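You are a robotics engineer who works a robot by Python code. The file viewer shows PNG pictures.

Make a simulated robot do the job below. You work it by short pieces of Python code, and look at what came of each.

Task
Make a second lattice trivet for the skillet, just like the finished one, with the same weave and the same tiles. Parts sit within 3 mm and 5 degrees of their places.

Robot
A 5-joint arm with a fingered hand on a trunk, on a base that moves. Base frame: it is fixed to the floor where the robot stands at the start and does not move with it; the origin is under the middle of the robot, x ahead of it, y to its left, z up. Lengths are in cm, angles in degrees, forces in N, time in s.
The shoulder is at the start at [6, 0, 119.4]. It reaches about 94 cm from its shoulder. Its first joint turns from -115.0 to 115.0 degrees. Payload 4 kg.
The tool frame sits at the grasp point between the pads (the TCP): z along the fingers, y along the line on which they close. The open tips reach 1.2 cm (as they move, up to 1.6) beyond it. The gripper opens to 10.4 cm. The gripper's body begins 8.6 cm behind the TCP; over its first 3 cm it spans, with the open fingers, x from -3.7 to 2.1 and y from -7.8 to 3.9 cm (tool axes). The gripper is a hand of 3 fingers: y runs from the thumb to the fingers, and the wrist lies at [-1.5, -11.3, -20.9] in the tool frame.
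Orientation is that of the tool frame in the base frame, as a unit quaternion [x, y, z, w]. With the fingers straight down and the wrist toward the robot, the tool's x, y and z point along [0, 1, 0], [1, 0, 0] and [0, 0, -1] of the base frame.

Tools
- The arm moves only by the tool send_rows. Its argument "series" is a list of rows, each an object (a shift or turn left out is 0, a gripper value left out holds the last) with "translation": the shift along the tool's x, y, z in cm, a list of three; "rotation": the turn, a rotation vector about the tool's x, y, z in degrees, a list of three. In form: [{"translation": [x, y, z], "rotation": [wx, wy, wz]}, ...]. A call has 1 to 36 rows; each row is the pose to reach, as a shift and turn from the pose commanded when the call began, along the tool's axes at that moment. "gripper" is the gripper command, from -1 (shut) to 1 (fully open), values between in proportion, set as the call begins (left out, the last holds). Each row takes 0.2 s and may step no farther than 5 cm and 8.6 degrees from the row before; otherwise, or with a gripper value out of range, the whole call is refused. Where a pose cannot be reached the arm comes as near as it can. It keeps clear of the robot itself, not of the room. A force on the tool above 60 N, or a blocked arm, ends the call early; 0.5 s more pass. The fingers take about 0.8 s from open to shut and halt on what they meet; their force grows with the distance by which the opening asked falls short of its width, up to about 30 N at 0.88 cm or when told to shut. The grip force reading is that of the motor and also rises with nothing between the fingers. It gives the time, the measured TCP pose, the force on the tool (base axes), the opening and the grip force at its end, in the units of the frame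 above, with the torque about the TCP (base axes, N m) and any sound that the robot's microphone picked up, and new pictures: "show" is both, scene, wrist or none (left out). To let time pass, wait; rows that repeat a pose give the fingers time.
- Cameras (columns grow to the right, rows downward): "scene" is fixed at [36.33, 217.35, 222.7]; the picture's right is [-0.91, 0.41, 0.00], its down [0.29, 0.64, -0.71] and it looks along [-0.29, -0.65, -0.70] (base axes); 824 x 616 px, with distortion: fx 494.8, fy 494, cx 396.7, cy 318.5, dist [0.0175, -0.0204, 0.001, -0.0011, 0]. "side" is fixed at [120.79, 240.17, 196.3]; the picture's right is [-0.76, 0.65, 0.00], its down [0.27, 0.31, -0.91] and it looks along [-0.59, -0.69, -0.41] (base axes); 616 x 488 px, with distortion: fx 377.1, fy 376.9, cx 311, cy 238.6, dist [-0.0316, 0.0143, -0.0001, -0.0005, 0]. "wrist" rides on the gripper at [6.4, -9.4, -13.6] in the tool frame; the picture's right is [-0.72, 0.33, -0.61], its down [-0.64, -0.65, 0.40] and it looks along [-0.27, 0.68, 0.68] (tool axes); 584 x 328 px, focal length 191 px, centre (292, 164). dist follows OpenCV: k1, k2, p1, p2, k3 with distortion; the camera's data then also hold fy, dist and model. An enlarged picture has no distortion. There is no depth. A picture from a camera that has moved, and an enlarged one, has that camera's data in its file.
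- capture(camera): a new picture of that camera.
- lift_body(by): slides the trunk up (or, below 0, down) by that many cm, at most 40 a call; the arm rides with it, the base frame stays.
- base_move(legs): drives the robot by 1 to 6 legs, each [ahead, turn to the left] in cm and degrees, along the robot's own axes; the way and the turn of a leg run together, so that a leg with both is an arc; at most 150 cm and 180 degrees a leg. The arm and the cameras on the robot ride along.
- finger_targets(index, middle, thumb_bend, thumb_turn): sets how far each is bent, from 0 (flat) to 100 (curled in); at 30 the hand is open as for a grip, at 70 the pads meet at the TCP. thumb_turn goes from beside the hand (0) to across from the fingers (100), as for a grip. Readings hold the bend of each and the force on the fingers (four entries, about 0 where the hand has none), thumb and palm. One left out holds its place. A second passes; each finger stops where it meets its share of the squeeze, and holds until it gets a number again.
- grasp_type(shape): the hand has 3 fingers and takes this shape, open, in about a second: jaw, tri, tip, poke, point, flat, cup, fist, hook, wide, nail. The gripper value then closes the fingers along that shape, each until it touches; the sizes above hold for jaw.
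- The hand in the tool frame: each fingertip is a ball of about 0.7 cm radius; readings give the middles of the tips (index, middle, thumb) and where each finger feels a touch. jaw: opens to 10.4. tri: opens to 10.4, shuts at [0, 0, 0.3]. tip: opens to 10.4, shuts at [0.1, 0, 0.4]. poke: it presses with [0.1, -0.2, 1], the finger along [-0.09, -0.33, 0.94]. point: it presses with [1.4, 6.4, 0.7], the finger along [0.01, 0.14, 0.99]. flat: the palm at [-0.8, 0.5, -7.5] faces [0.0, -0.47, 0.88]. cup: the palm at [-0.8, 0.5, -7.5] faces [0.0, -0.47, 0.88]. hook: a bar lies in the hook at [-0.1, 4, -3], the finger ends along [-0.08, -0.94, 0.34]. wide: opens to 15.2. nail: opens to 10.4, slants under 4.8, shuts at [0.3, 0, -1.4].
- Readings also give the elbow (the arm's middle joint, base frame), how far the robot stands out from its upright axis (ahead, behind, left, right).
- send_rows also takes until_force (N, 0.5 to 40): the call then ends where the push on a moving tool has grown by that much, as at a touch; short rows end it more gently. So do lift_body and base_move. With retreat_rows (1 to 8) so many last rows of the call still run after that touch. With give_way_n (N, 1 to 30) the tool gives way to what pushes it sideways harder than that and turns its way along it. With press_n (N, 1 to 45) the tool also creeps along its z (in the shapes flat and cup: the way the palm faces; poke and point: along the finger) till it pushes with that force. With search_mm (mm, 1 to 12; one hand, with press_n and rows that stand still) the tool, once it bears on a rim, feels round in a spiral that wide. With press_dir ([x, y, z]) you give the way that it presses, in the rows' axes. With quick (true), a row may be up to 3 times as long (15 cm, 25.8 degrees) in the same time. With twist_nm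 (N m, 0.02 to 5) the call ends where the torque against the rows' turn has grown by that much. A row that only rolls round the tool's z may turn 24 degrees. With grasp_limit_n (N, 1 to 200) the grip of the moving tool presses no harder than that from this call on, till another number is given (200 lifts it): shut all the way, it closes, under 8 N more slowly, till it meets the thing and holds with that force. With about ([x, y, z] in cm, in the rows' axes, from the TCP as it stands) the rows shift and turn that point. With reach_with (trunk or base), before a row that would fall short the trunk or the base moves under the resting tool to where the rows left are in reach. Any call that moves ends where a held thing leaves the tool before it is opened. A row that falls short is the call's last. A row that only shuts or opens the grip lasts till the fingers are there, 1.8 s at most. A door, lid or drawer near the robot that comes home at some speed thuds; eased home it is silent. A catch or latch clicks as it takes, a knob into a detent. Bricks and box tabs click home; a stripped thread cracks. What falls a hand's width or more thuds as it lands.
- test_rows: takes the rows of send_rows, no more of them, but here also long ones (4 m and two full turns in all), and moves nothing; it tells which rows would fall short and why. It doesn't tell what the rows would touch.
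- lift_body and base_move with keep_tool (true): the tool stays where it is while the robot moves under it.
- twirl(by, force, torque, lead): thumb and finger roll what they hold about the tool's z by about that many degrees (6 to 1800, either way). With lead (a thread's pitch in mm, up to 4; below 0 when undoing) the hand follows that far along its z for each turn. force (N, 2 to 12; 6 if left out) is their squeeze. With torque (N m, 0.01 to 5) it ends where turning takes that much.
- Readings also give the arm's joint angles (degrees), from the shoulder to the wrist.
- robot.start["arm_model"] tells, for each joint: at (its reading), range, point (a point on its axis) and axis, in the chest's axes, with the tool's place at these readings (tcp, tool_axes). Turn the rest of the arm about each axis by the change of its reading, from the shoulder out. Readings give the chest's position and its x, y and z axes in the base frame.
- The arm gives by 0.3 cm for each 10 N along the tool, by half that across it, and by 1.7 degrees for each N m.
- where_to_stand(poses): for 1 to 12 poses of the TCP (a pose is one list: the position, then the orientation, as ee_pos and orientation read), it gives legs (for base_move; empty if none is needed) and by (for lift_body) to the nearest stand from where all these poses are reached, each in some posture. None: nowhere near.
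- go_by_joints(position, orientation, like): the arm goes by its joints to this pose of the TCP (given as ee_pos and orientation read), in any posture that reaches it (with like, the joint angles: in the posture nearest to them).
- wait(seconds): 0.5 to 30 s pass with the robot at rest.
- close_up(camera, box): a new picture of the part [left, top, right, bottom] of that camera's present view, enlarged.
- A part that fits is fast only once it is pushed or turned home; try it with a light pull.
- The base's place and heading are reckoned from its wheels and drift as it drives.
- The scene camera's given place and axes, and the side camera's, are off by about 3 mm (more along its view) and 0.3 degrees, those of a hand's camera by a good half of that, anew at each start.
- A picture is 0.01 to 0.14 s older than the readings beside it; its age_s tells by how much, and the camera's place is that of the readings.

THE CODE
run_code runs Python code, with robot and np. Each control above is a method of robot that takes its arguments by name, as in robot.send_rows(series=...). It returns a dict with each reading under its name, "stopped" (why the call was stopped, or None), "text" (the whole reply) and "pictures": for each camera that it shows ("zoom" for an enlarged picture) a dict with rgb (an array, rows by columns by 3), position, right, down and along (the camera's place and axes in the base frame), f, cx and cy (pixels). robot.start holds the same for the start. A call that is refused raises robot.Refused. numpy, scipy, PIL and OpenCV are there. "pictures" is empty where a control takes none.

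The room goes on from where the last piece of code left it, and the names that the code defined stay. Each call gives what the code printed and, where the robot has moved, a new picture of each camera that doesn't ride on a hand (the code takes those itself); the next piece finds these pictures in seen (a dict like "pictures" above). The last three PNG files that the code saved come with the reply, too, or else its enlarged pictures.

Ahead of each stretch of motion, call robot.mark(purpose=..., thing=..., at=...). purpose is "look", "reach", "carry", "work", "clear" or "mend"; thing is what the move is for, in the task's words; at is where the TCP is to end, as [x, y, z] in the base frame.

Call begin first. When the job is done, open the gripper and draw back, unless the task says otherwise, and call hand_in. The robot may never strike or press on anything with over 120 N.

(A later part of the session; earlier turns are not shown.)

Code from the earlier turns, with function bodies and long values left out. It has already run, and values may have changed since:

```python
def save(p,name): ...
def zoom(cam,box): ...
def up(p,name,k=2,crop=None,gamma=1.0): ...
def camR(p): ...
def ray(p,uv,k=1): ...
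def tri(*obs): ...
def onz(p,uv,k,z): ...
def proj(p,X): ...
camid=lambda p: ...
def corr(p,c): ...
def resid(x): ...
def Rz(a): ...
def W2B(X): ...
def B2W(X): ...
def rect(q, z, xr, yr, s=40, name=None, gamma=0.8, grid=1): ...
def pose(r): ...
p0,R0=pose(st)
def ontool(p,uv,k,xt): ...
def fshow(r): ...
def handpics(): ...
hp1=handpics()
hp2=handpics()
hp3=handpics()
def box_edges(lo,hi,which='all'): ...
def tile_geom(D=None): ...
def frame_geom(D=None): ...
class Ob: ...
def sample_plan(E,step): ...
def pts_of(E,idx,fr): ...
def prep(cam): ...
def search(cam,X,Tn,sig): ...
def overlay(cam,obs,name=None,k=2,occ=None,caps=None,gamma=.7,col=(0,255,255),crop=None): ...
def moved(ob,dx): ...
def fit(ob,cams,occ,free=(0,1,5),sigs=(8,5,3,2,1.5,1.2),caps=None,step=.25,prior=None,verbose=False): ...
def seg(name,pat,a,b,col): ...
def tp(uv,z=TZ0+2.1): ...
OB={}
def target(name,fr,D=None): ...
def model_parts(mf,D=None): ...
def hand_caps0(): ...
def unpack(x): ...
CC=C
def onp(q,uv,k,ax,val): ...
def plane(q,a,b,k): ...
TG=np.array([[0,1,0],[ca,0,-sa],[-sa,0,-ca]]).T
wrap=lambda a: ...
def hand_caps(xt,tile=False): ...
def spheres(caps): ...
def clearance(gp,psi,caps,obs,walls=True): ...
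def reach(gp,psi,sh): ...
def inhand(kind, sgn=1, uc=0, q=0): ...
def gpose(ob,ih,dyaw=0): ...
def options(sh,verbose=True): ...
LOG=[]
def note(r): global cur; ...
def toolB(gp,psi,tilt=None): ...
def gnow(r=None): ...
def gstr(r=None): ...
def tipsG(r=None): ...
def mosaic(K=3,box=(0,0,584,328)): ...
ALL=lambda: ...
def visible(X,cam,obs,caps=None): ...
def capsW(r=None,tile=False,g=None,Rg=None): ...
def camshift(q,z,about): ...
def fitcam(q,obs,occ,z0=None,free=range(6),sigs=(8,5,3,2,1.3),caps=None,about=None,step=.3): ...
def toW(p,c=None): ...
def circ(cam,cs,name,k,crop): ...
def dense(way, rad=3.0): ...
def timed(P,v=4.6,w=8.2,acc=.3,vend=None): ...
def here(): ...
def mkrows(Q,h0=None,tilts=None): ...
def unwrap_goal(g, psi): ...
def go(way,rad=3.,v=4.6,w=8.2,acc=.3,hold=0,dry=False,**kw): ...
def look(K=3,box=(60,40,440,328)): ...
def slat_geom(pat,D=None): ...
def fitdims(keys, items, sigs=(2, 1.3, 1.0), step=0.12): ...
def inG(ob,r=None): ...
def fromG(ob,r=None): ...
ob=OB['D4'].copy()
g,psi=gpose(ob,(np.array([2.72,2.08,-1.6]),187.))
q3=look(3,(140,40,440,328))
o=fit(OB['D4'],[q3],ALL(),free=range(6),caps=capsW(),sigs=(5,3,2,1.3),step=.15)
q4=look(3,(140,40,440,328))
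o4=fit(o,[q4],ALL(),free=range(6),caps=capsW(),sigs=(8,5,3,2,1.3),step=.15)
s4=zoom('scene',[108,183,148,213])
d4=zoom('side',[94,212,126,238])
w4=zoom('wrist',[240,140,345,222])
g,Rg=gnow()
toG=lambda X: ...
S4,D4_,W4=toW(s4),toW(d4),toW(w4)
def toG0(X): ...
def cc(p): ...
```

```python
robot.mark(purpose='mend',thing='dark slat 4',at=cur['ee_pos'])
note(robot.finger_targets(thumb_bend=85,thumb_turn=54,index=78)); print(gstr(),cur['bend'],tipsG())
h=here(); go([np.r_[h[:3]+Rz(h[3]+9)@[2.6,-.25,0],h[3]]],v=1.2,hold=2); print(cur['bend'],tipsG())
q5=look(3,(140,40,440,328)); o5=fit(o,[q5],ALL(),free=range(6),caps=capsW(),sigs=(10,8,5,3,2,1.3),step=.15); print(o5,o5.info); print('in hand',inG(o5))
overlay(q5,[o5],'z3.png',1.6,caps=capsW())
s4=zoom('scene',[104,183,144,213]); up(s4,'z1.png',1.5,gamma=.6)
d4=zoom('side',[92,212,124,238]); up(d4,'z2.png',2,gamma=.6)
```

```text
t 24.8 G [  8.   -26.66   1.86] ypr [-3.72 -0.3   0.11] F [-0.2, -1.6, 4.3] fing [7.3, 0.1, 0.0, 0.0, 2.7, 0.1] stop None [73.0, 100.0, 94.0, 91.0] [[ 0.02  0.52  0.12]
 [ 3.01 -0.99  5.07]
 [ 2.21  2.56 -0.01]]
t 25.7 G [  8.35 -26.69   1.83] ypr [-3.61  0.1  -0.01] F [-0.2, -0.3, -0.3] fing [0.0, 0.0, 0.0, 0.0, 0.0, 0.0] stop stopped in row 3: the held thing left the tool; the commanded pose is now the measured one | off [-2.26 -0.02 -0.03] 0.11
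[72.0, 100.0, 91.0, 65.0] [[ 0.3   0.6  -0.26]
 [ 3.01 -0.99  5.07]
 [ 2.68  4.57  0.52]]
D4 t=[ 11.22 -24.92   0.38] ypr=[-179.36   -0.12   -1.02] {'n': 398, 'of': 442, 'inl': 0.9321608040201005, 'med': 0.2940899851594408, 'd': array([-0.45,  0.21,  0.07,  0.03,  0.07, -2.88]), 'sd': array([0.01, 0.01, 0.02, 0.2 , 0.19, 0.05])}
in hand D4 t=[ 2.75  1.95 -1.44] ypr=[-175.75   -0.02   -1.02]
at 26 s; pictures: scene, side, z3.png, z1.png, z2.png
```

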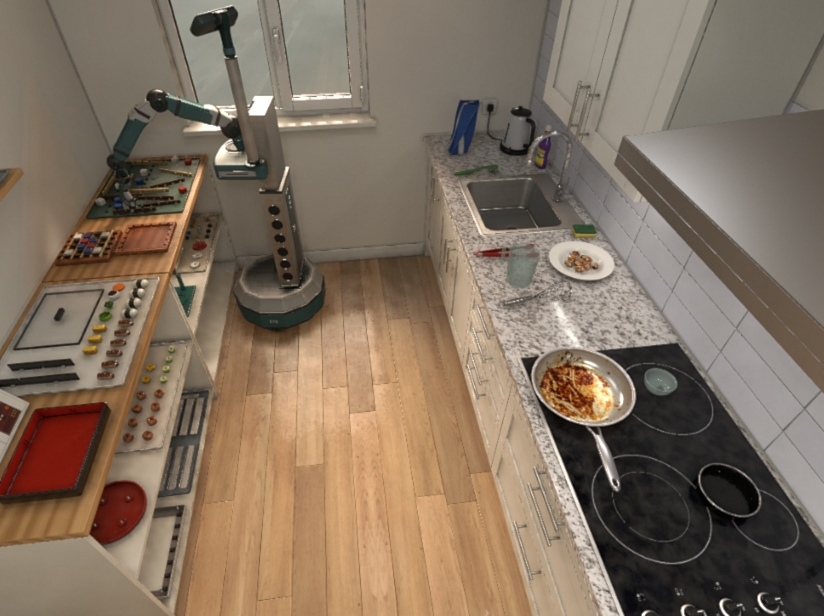

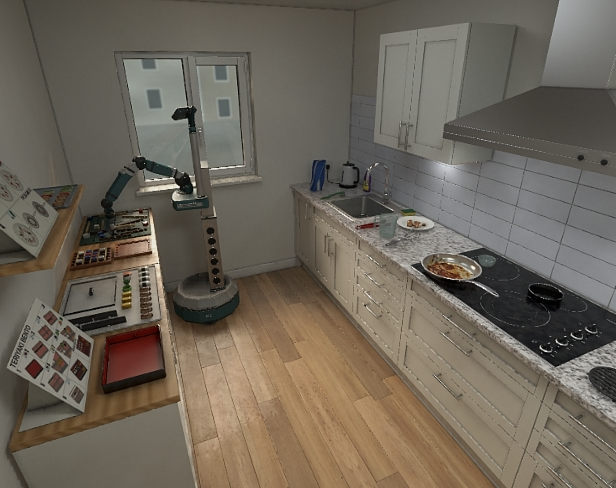

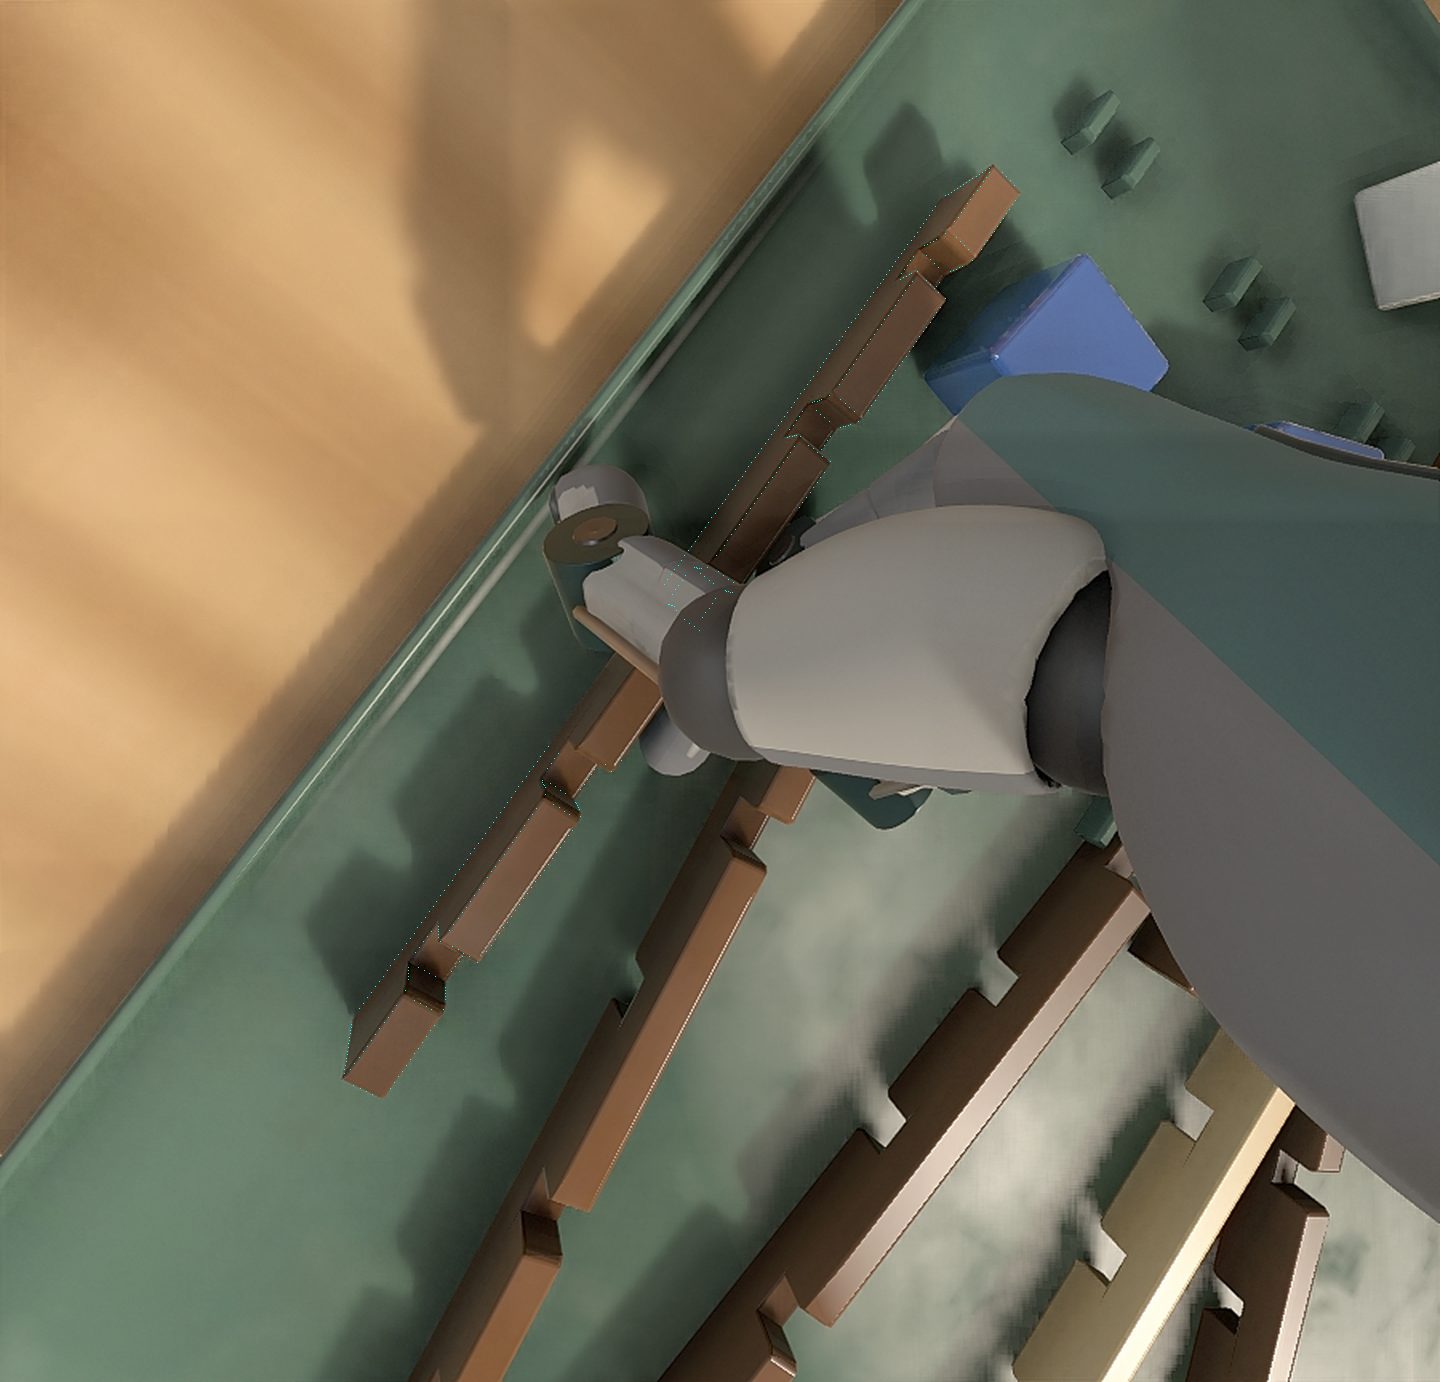

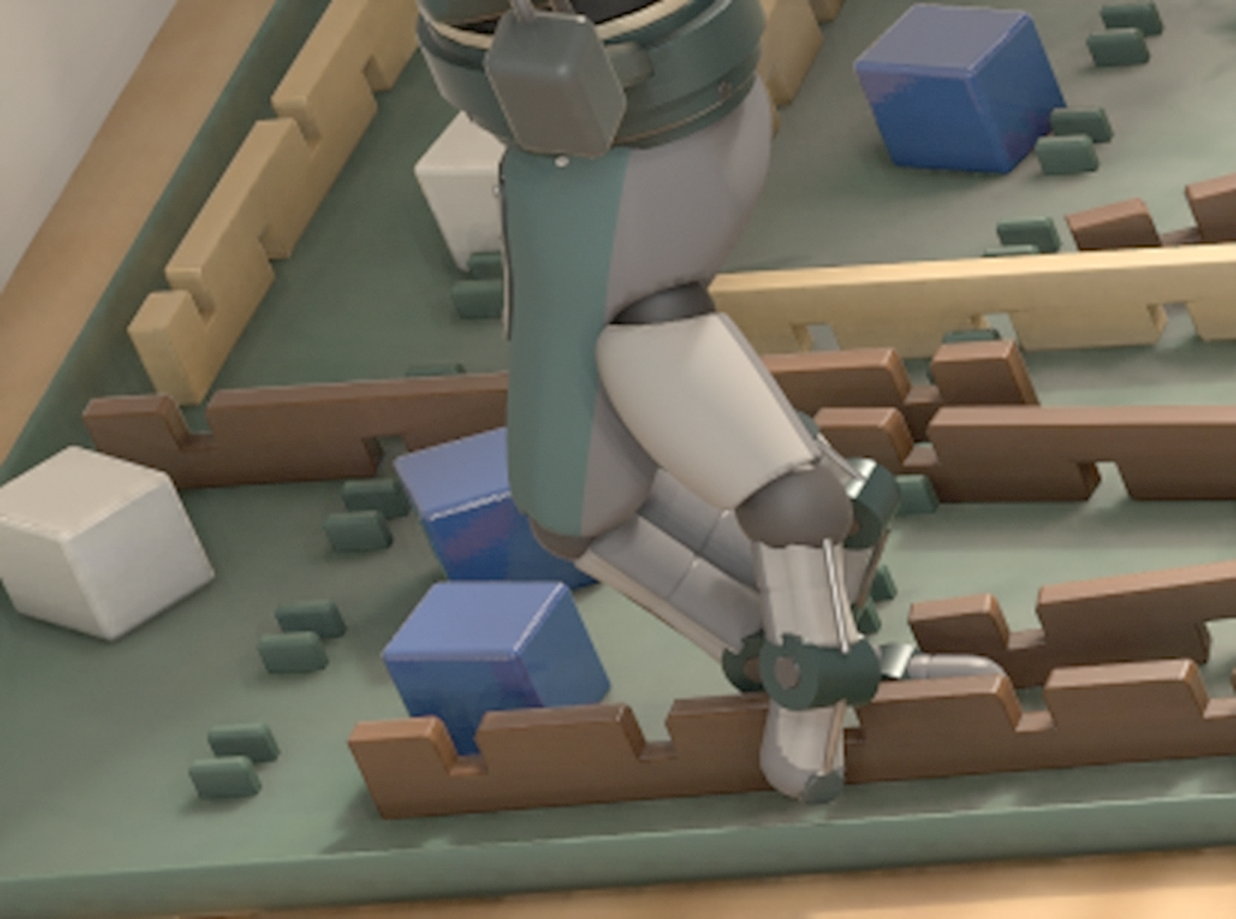

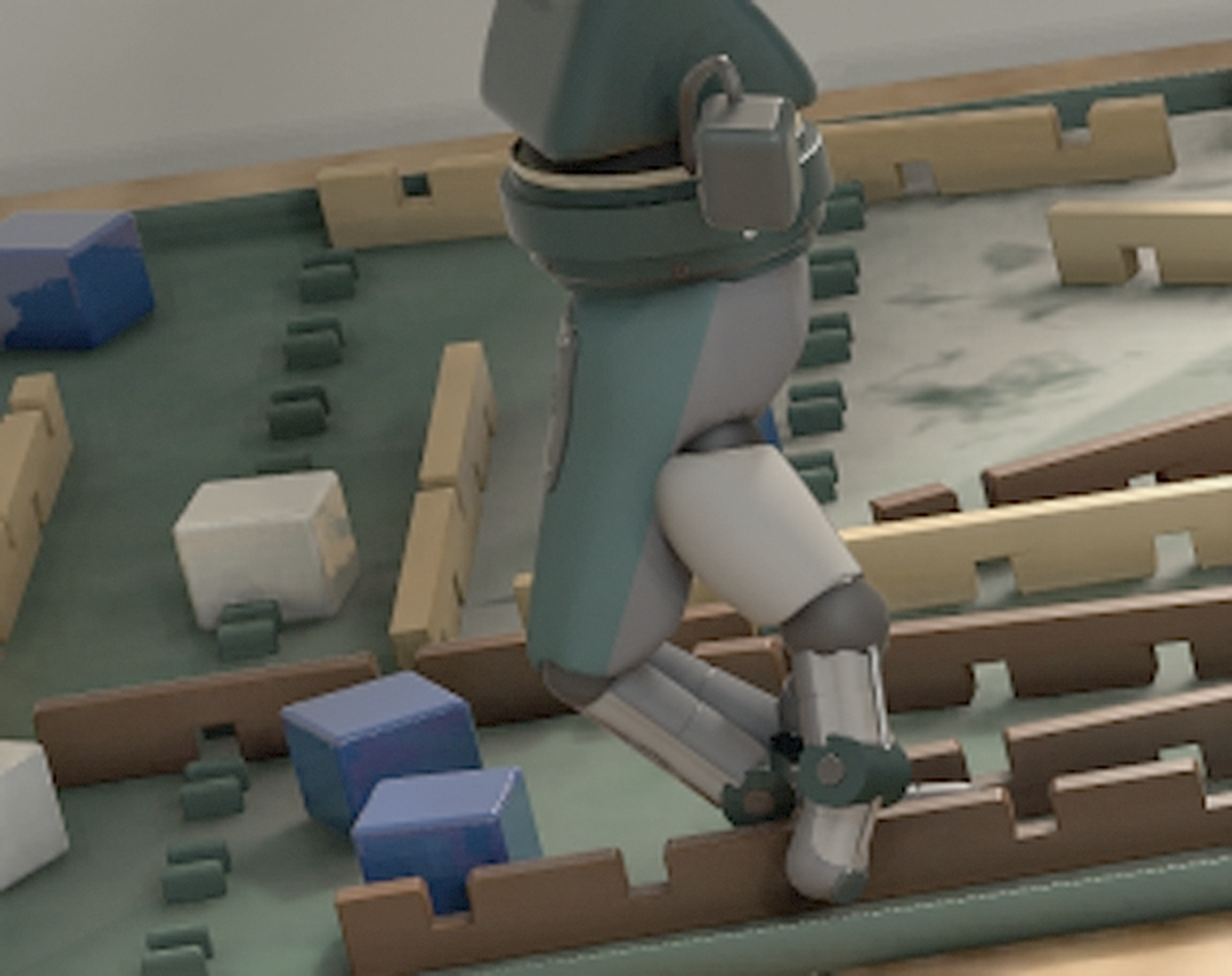

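```python
OB['D4']=o5.copy(); OB['D4'].R=Rz(o5.yaw()); OB['D4'].t[2]=.36
g,psi=gpose(OB['D4'],(np.array([.2,1.78,-.7]),188.))
h=here(); side=Rz(psi+8)@[0,-.3,0]
go([np.r_[h[:3]+side,h[3]],np.r_[g[:2]+side[:2],h[2],psi]],rad=.3,v=1.5)
note(robot.finger_targets(index=78,thumb_turn=59)); print(gstr(),cur['bend'],tipsG())
q5=look(3,(140,40,440,328)); o6=fit(OB['D4'],[q5],ALL(),free=range(6),caps=capsW(),sigs=(8,5,3,2,1.3),step=.15); print(o6,o6.info); print('in hand',inG(o6))
overlay(q5,[o6],'z3.png',1.6,caps=capsW())
s4=zoom('scene',[100,183,140,213]); up(s4,'z1.png',1.5,gamma=.6)
d4=zoom('side',[89,212,121,238]); up(d4,'z2.png',2,gamma=.6)
```

```text
t 27.4 G [ 10.85 -27.09   1.87] ypr [-7.61  0.27 -0.08] F [0.0, 0.1, 0.1] fing [0.0, 0.0, 0.0, 0.0, 0.0, 0.1] stop None | off [ 0.06 -0.13  0.04] -0.25
t 28.7 G [ 10.85 -27.09   1.88] ypr [-7.5   0.16 -0.11] F [0.8, -0.1, -0.3] fing [0.0, 0.0, 0.1, 0.1, 0.1, 0.1] stop None [78.0, 100.0, 94.0, 28.0] [[-0.18  0.53  1.26]
 [ 3.01 -0.99  5.07]
 [ 3.41  5.71  1.02]]
D4 t=[ 11.13 -25.23   0.34] ypr=[-179.15   -0.03   12.34] {'n': 263, 'of': 384, 'inl': 0.8973384030418251, 'med': 0.3814276599626393, 'd': array([ 0.09,  0.1 , -0.05, 12.34, -0.01,  0.21]), 'sd': array([0.01, 0.01, 0.02, 0.42, 0.2 , 0.03])}
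in hand D4 t=[ 0.04  1.88 -1.54] ypr=[-171.65    0.14   12.26]
at 29 s; pictures: scene, side, z3.png, z1.png, z2.png
```

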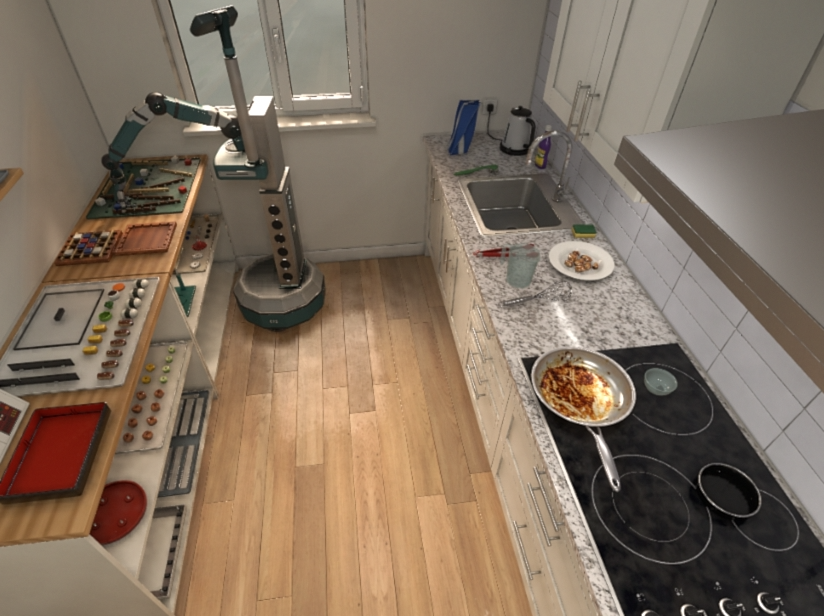

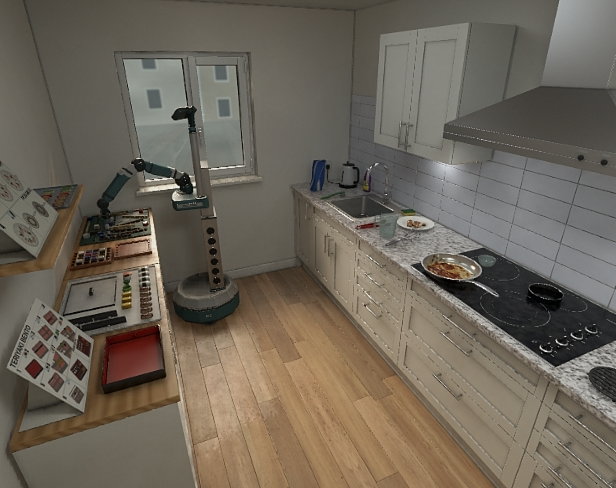

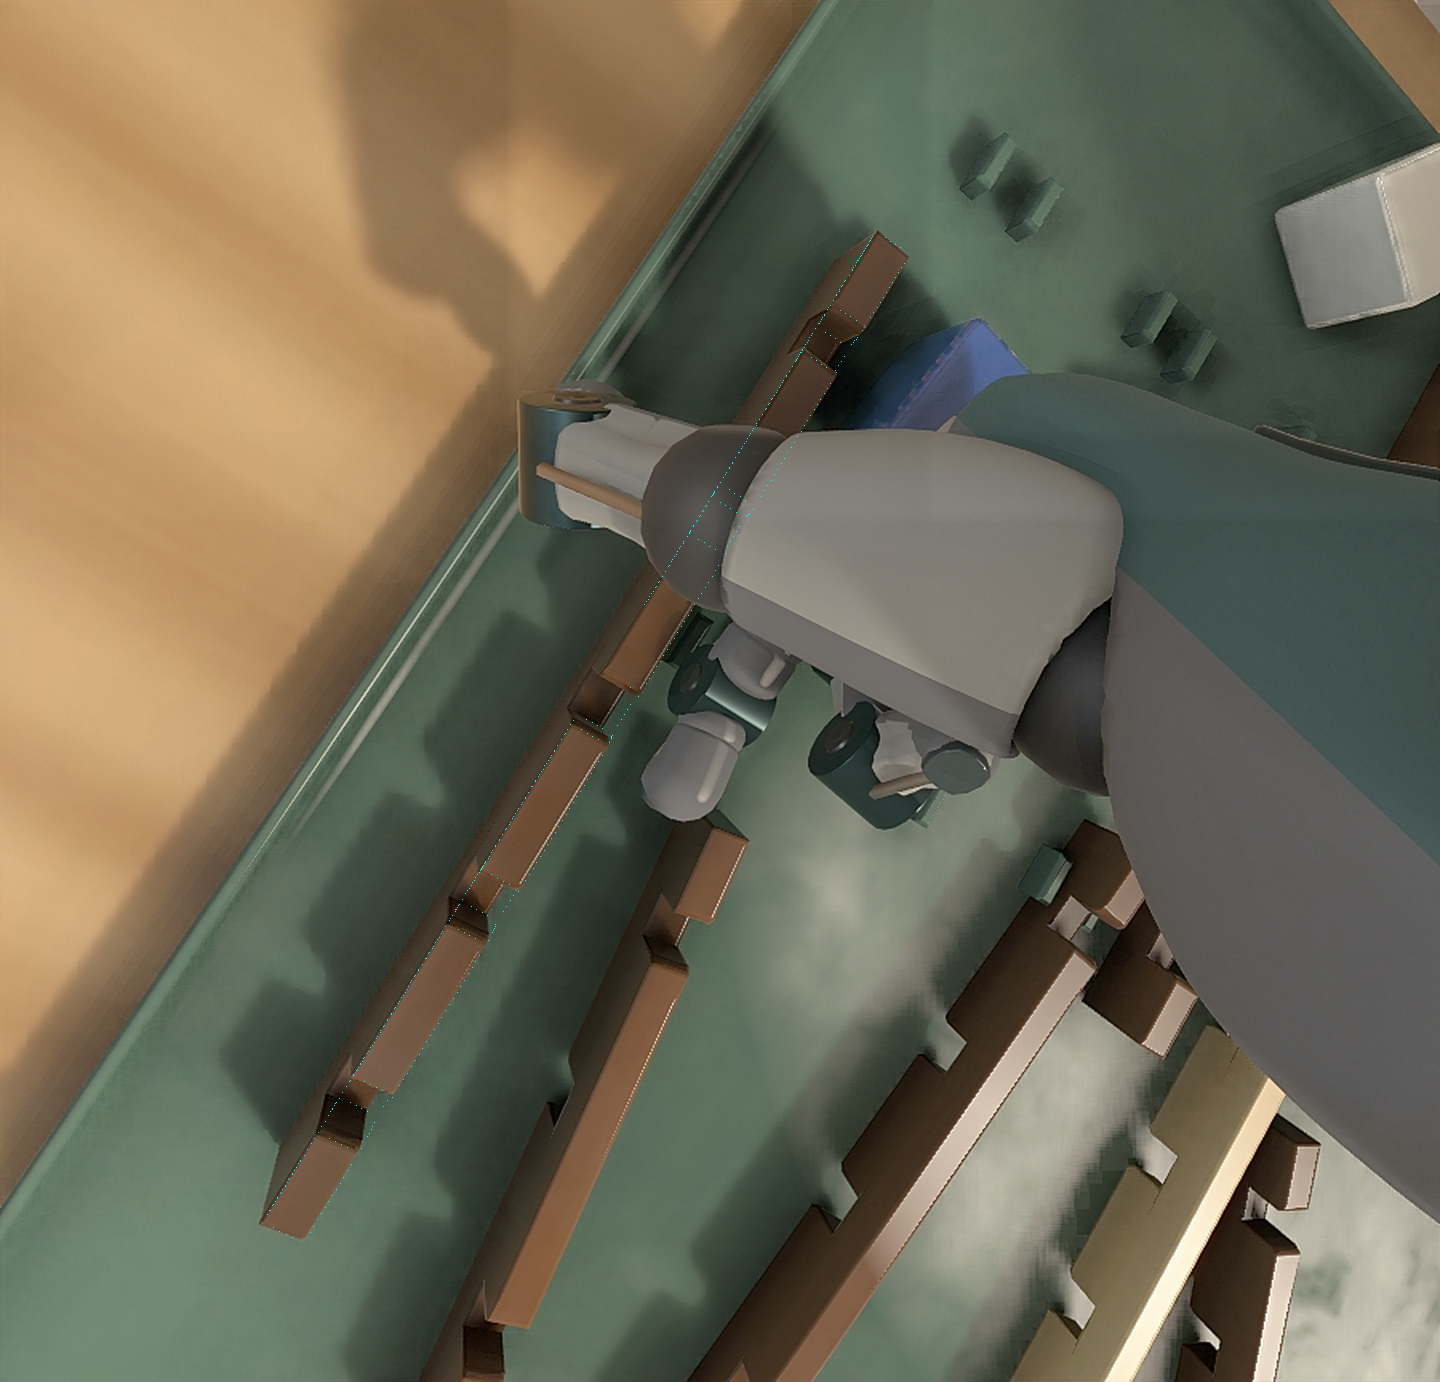

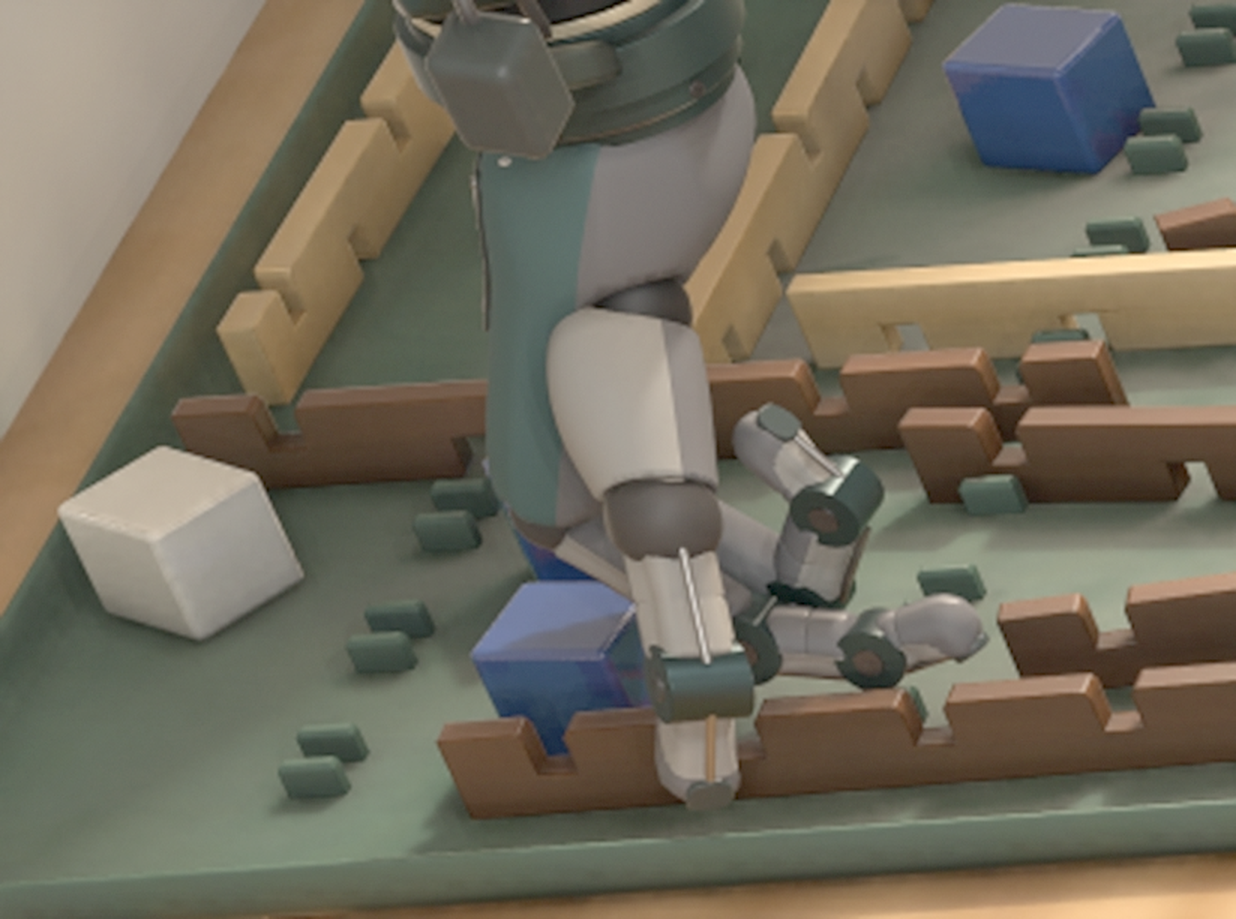

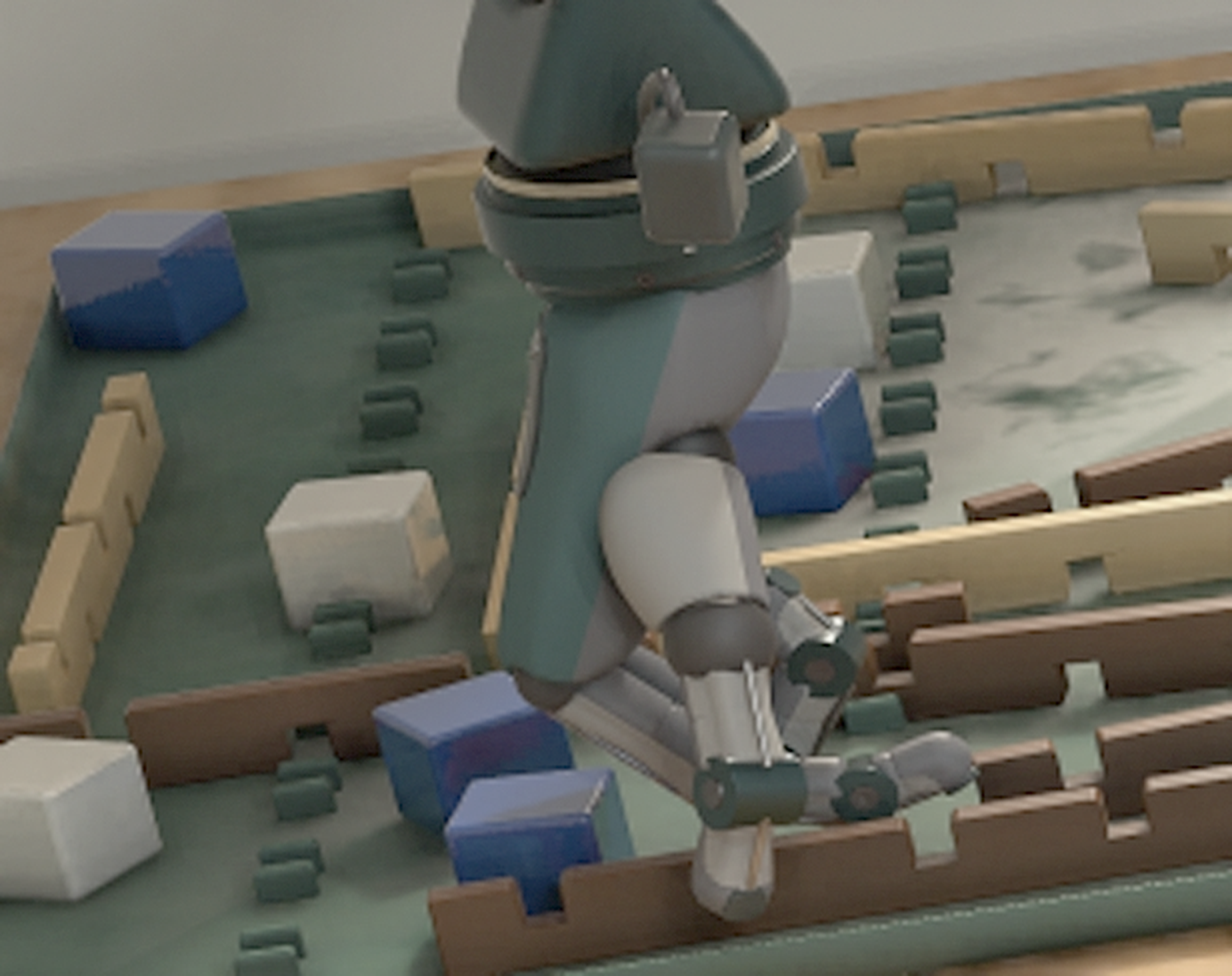

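```python
for r in LOG: print(r['t'],r['bend'],(np.array(r['fingertips'])@TG.T)[[0,2]].round(2).tolist(),r['finger forces'],r['grip_width'])
o6=OB['D4'].copy(); o6.t[:2]=[11.14,-24.9]
capsT=lambda: capsW()+[(fromG(Ob('a','tile',a)).t,fromG(Ob('a','tile',b)).t,r) for a,b,r in (([2.5,3.2,5.5],[3.6,.8,9],1.6),([3.4,5.2,3],[2.5,3.2,5.5],1.1))]
o6=fit(o6,[q5],ALL(),free=range(6),caps=capsT(),sigs=(4,3,2,1.3),step=.15); print(o6,o6.info); print('in hand',inG(o6))
g,Rg=gnow(); S4,D4_=toW(s4),toW(d4)
for n,a,b,c in (('tIP',(703,685),(750,790),(560,462)),('tMCP',(664,510),(721,640),(728,520)),('iDIP disc',(871,662),(863,797),(690,686)),('itip',(945,630),(940,766),(684,780))):
    X,e=tri((S4,a,1.5),(D4_,b,2),(q5,c,1.6)); print(n,toG(X),e)
```

```text
4.8 [73.0, 100.0, 79.0, 82.0] [[-0.01, 0.61, -0.0], [0.69, 3.08, 0.19]] [0.1, 0.0, 0.0, 0.1, 0.0, 0.1] 1.16
7.1 [73.0, 100.0, 84.0, 77.0] [[-0.01, 0.61, -0.0], [1.0, 3.93, 0.38]] [0.0, 0.0, 0.1, 0.1, 0.1, 0.0] 2.04
16.0 [73.0, 100.0, 84.0, 77.0] [[-0.01, 0.61, -0.0], [1.0, 3.93, 0.38]] [0.0, 0.0, 0.0, 0.0, 0.0, 0.0] 2.04
18.0 [73.0, 100.0, 84.0, 77.0] [[-0.01, 0.61, -0.0], [1.0, 3.93, 0.38]] [0.0, 0.1, 0.0, 0.0, 0.0, 0.0] 2.04
19.9 [73.0, 100.0, 84.0, 77.0] [[-0.01, 0.61, -0.0], [1.0, 3.93, 0.38]] [0.1, 0.1, 0.0, 0.0, 0.1, 0.0] 2.04
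21.5 [73.0, 100.0, 84.0, 77.0] [[-0.01, 0.61, -0.0], [1.0, 3.93, 0.38]] [0.0, 0.0, 0.1, 0.0, 0.0, 0.0] 2.04
22.9 [73.0, 100.0, 80.0, 83.0] [[-0.0, 0.5, -0.1], [0.5, 2.86, 0.25]] [0.4, 0.0, 0.1, 0.0, 0.4, 0.1] 0.95
23.7 [73.0, 100.0, 80.0, 83.0] [[0.03, 0.63, -0.06], [0.94, 2.88, 0.04]] [2.0, 0.0, 0.0, 0.0, 2.0, 0.0] 1.01
24.8 [73.0, 100.0, 94.0, 91.0] [[0.02, 0.52, 0.12], [2.21, 2.56, -0.01]] [7.3, 0.1, 0.0, 0.0, 2.7, 0.1] 1.4
25.7 [72.0, 100.0, 91.0, 65.0] [[0.3, 0.6, -0.26], [2.68, 4.57, 0.52]] [0.0, 0.0, 0.0, 0.0, 0.0, 0.0] 3.22
27.4 [72.0, 100.0, 88.0, 47.0] [[0.19, 0.67, -0.1], [3.13, 5.47, 0.8]] [0.0, 0.0, 0.0, 0.0, 0.0, 0.1] 4.13
28.7 [78.0, 100.0, 94.0, 28.0] [[-0.18, 0.53, 1.26], [3.41, 5.71, 1.02]] [0.0, 0.0, 0.1, 0.1, 0.1, 0.1] 4.9
D4 t=[ 11.13 -24.77   0.32] ypr=[-179.32   -0.09   -1.11] {'n': 369, 'of': 383, 'inl': 0.9376693766937669, 'med': 0.23679746242383315, 'd': array([ 0.  , -0.11, -0.04, -1.11, -0.09,  0.03]), 'sd': array([0.01, 0.01, 0.02, 0.18, 0.16, 0.04])}
in hand D4 t=[-0.02  2.34 -1.56] ypr=[-171.82    0.08   -1.2 ]
tIP [2.48 5.83 3.04] [0.03 0.08 0.06]
tMCP [2.81 4.02 6.12] [0.11 0.08 0.03]
iDIP disc [1.3  1.51 0.91] [0.01 0.09 0.08]
itip [-0.1   0.55  1.1 ] [0.03 0.02 0.02]
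at 29 s; pictures: none, as the robot has not moved
```

```python
note(robot.wait(seconds=1.0)); print(cur['t'],cur['bend'],tipsG()[[0,2]].round(2).tolist(),cur['finger forces'])
w=zoom('wrist',[200,90,400,230]); up(w,'z1.png',2)
```

```text
29.7 [78.0, 100.0, 95.0, 14.0] [[-0.18, 0.53, 1.26], [4.78, 6.59, 1.73]] [0.0, 0.1, 0.0, 0.1, 0.1, 0.0]
at 30 s; pictures: scene, side, z1.png
```

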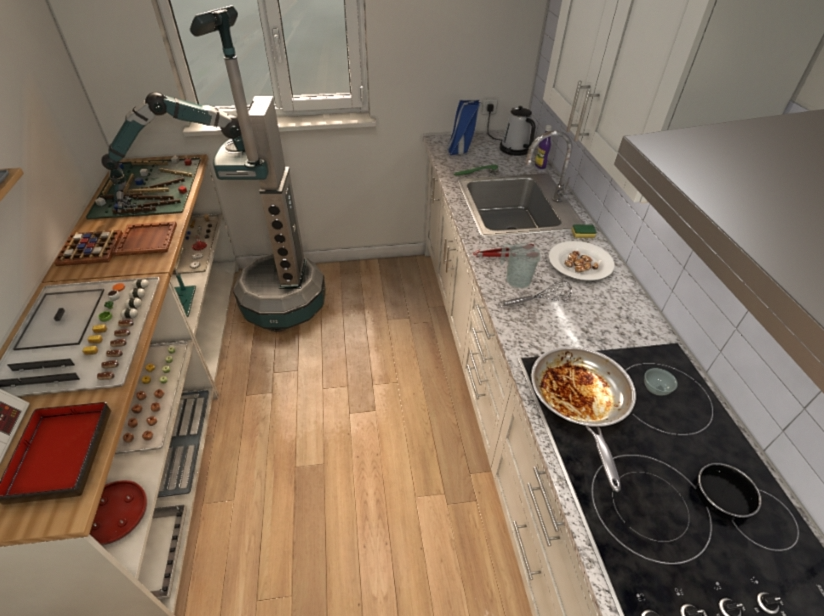

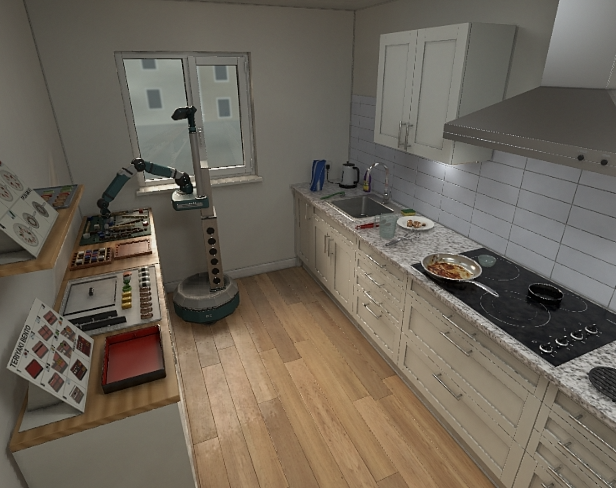

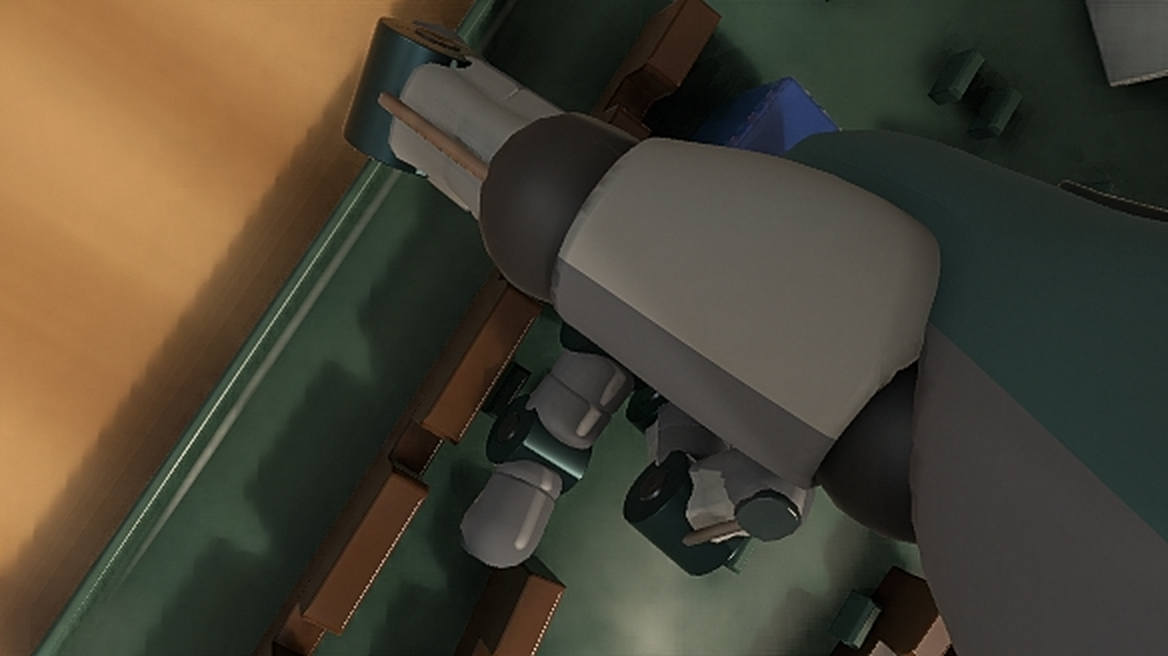

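```python
def fstr(): return '%.1f %s i %s t %s F %s'%(cur['t'],cur['bend'],tipsG()[0].round(2),tipsG()[2].round(2),cur['finger forces'])
h=here(); robot.mark(purpose='mend',thing='dark slat 4',at=list(W2B(h[:3]+[0,0,1.2])))
note(robot.finger_targets(index=78,middle=100,thumb_bend=85,thumb_turn=62)); print(fstr())
go([h+[0,0,1.2,0]],v=1.5); print(fstr())
note(robot.wait(seconds=1.0)); print(fstr())
w=zoom('wrist',[200,90,400,230]); up(w,'z1.png',2)
```

```text
30.6 [78.0, 100.0, 94.0, 21.0] i [-0.18  0.53  1.26] t [3.65 6.01 1.24] F [0.0, 0.1, 0.0, 0.1, 0.0, 0.0]
t 31.7 G [ 10.96 -27.12   3.08] ypr [-7.5   0.16 -0.11] F [-0.7, -0.7, 0.2] fing [0.1, 0.0, 0.1, 0.0, 0.1, 0.0] stop None | off [ 0.1  -0.03  0.  ] 0.0
31.7 [78.0, 100.0, 94.0, 19.0] i [-0.18  0.53  1.26] t [3.63 6.11 1.27] F [0.1, 0.0, 0.1, 0.0, 0.1, 0.0]
32.7 [78.0, 100.0, 94.0, 19.0] i [-0.18  0.53  1.26] t [3.63 6.11 1.27] F [0.0, 0.0, 0.0, 0.0, 0.0, 0.1]
at 33 s; pictures: scene, side, z1.png
```

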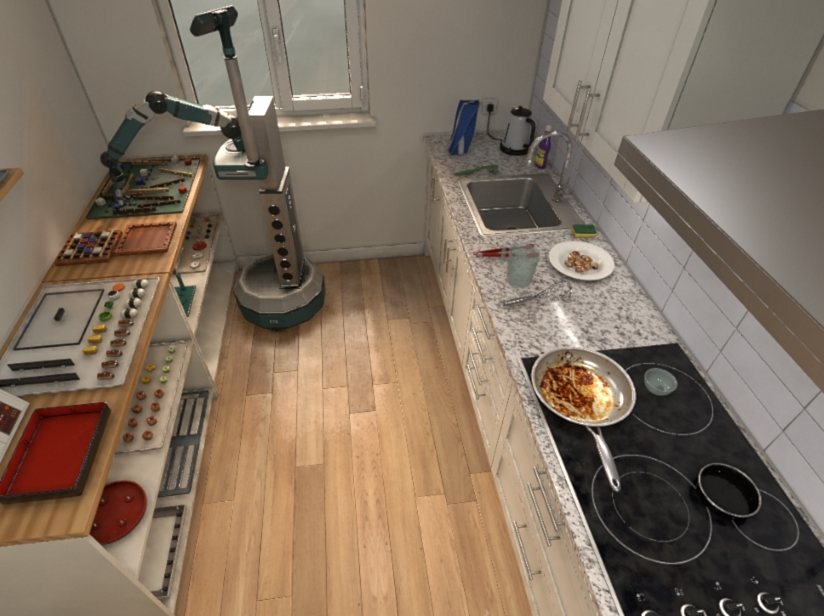

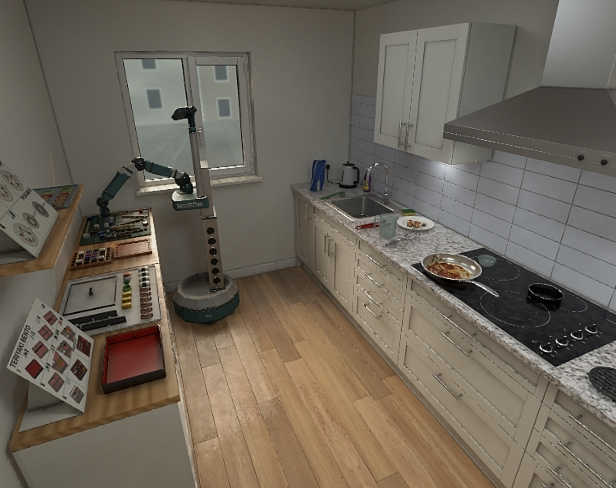

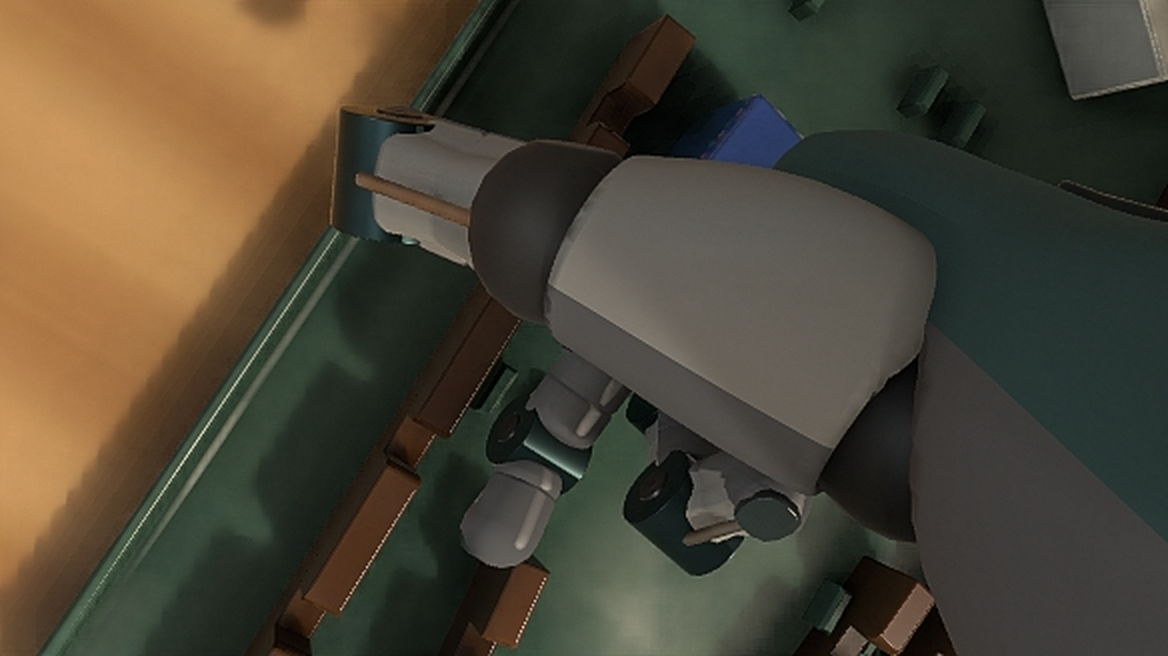

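```python
def settle(maxn=6,dt=.6):
    for i in range(maxn):
        b=cur['bend'],tipsG()[2]; note(robot.wait(seconds=dt)); print('  ',fstr())
        if np.linalg.norm(tipsG()[2]-b[1])<.03: break
note(robot.finger_targets(index=78,middle=100,thumb_bend=85,thumb_turn=72)); print(fstr()); settle()
w=zoom('wrist',[200,90,400,230]); up(w,'z1.png',2)
```

```text
33.7 [78.0, 100.0, 94.0, 20.0] i [-0.18  0.53  1.26] t [3.63 6.11 1.27] F [0.0, 0.0, 0.0, 0.0, 0.0, 0.0]
   34.3 [78.0, 100.0, 95.0, 19.0] i [-0.18  0.53  1.26] t [3.54 6.09 1.18] F [0.0, 0.1, 0.0, 0.0, 0.0, 0.1]
   34.9 [78.0, 100.0, 94.0, 18.0] i [-0.18  0.53  1.26] t [3.69 6.19 1.3 ] F [0.1, 0.0, 0.0, 0.1, 0.0, 0.1]
   35.5 [78.0, 100.0, 94.0, 19.0] i [-0.18  0.53  1.26] t [3.61 6.06 1.21] F [0.1, 0.0, 0.0, 0.0, 0.0, 0.0]
   36.1 [78.0, 100.0, 94.0, 19.0] i [-0.18  0.53  1.26] t [3.66 5.96 1.45] F [0.0, 0.1, 0.0, 0.0, 0.0, 0.0]
   36.7 [78.0, 100.0, 94.0, 19.0] i [-0.18  0.53  1.26] t [3.66 5.96 1.45] F [0.0, 0.0, 0.0, 0.1, 0.0, 0.1]
at 37 s; pictures: scene, side, z1.png
```

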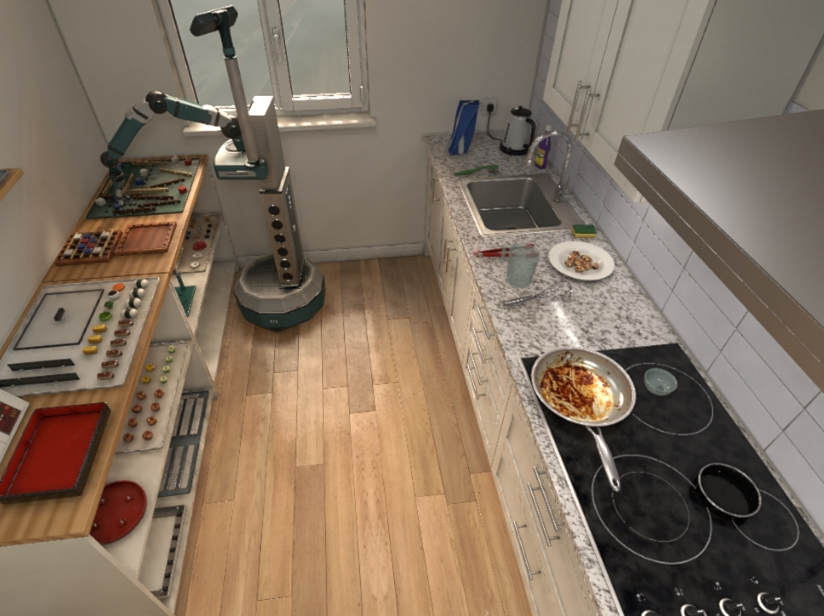

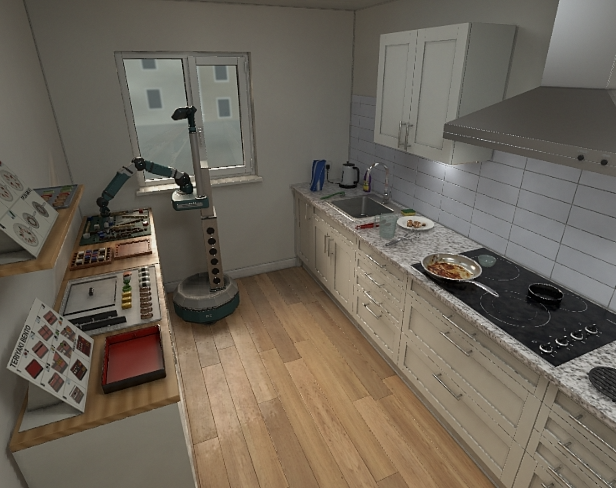

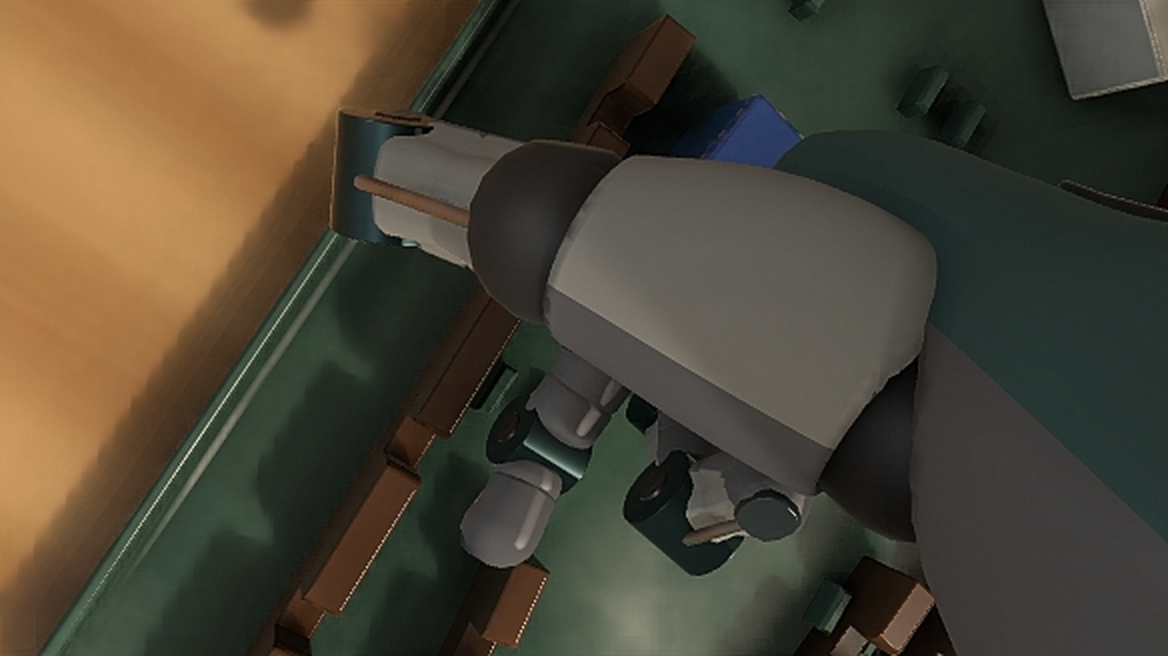

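```python
note(robot.finger_targets(thumb_bend=81,thumb_turn=66)); print(fstr()); print(cur['text'])
note(robot.wait(seconds=1.0)); print(fstr())
```

```text
37.7 [78.0, 100.0, 91.0, 20.0] i [-0.18  0.53  1.26] t [3.42 6.14 1.52] F [0.0, 0.0, 0.0, 0.0, 0.1, 0.0]
t: 37.7
ee_pos: [69.71, -32.73, 91.0]
orientation: [0.79, 0.524, -0.177, -0.265]
ft_force: [-0.2, -0.4, -0.2]
mean force: [0.26, -0.31, -0.09]
ft_torque: [-0.01, 0.01, 0.01]
grip_width: 5.2
grasp_force: 0.1
shape: fingers
bend: [78.0, 100.0, 91.0, 20.0]
finger forces: [0.0, 0.0, 0.0, 0.0, 0.1, 0.0]
fingertips: [[0.53, -0.9, -0.9], [-0.99, -0.65, -5.86], [6.14, 1.82, -3.27]]
joint angles: [-24.6, 54.3, 0.0, 79.1, 0.0, 46.8, 25.0]
elbow: [43.66, -36.7, 136.36]
trunk travel left (down, up): [-70.7, 28.3]
robot x, y, heading: [8.48, -35.18, -22.6]
stands out: [64.5, 28.6, 34.0, 32.6]
chest position: [8.72, -35.17, 119.48]
chest axes: [[0.9234, -0.3838, -0.0001], [0.3838, 0.9234, -0.0002], [0.0001, 0.0001, 1.0]]
38.7 [78.0, 100.0, 91.0, 19.0] i [-0.18  0.53  1.26] t [3.31 6.45 1.33] F [0.0, 0.1, 0.0, 0.1, 0.0, 0.0]
at 39 s; pictures: scene, side
```

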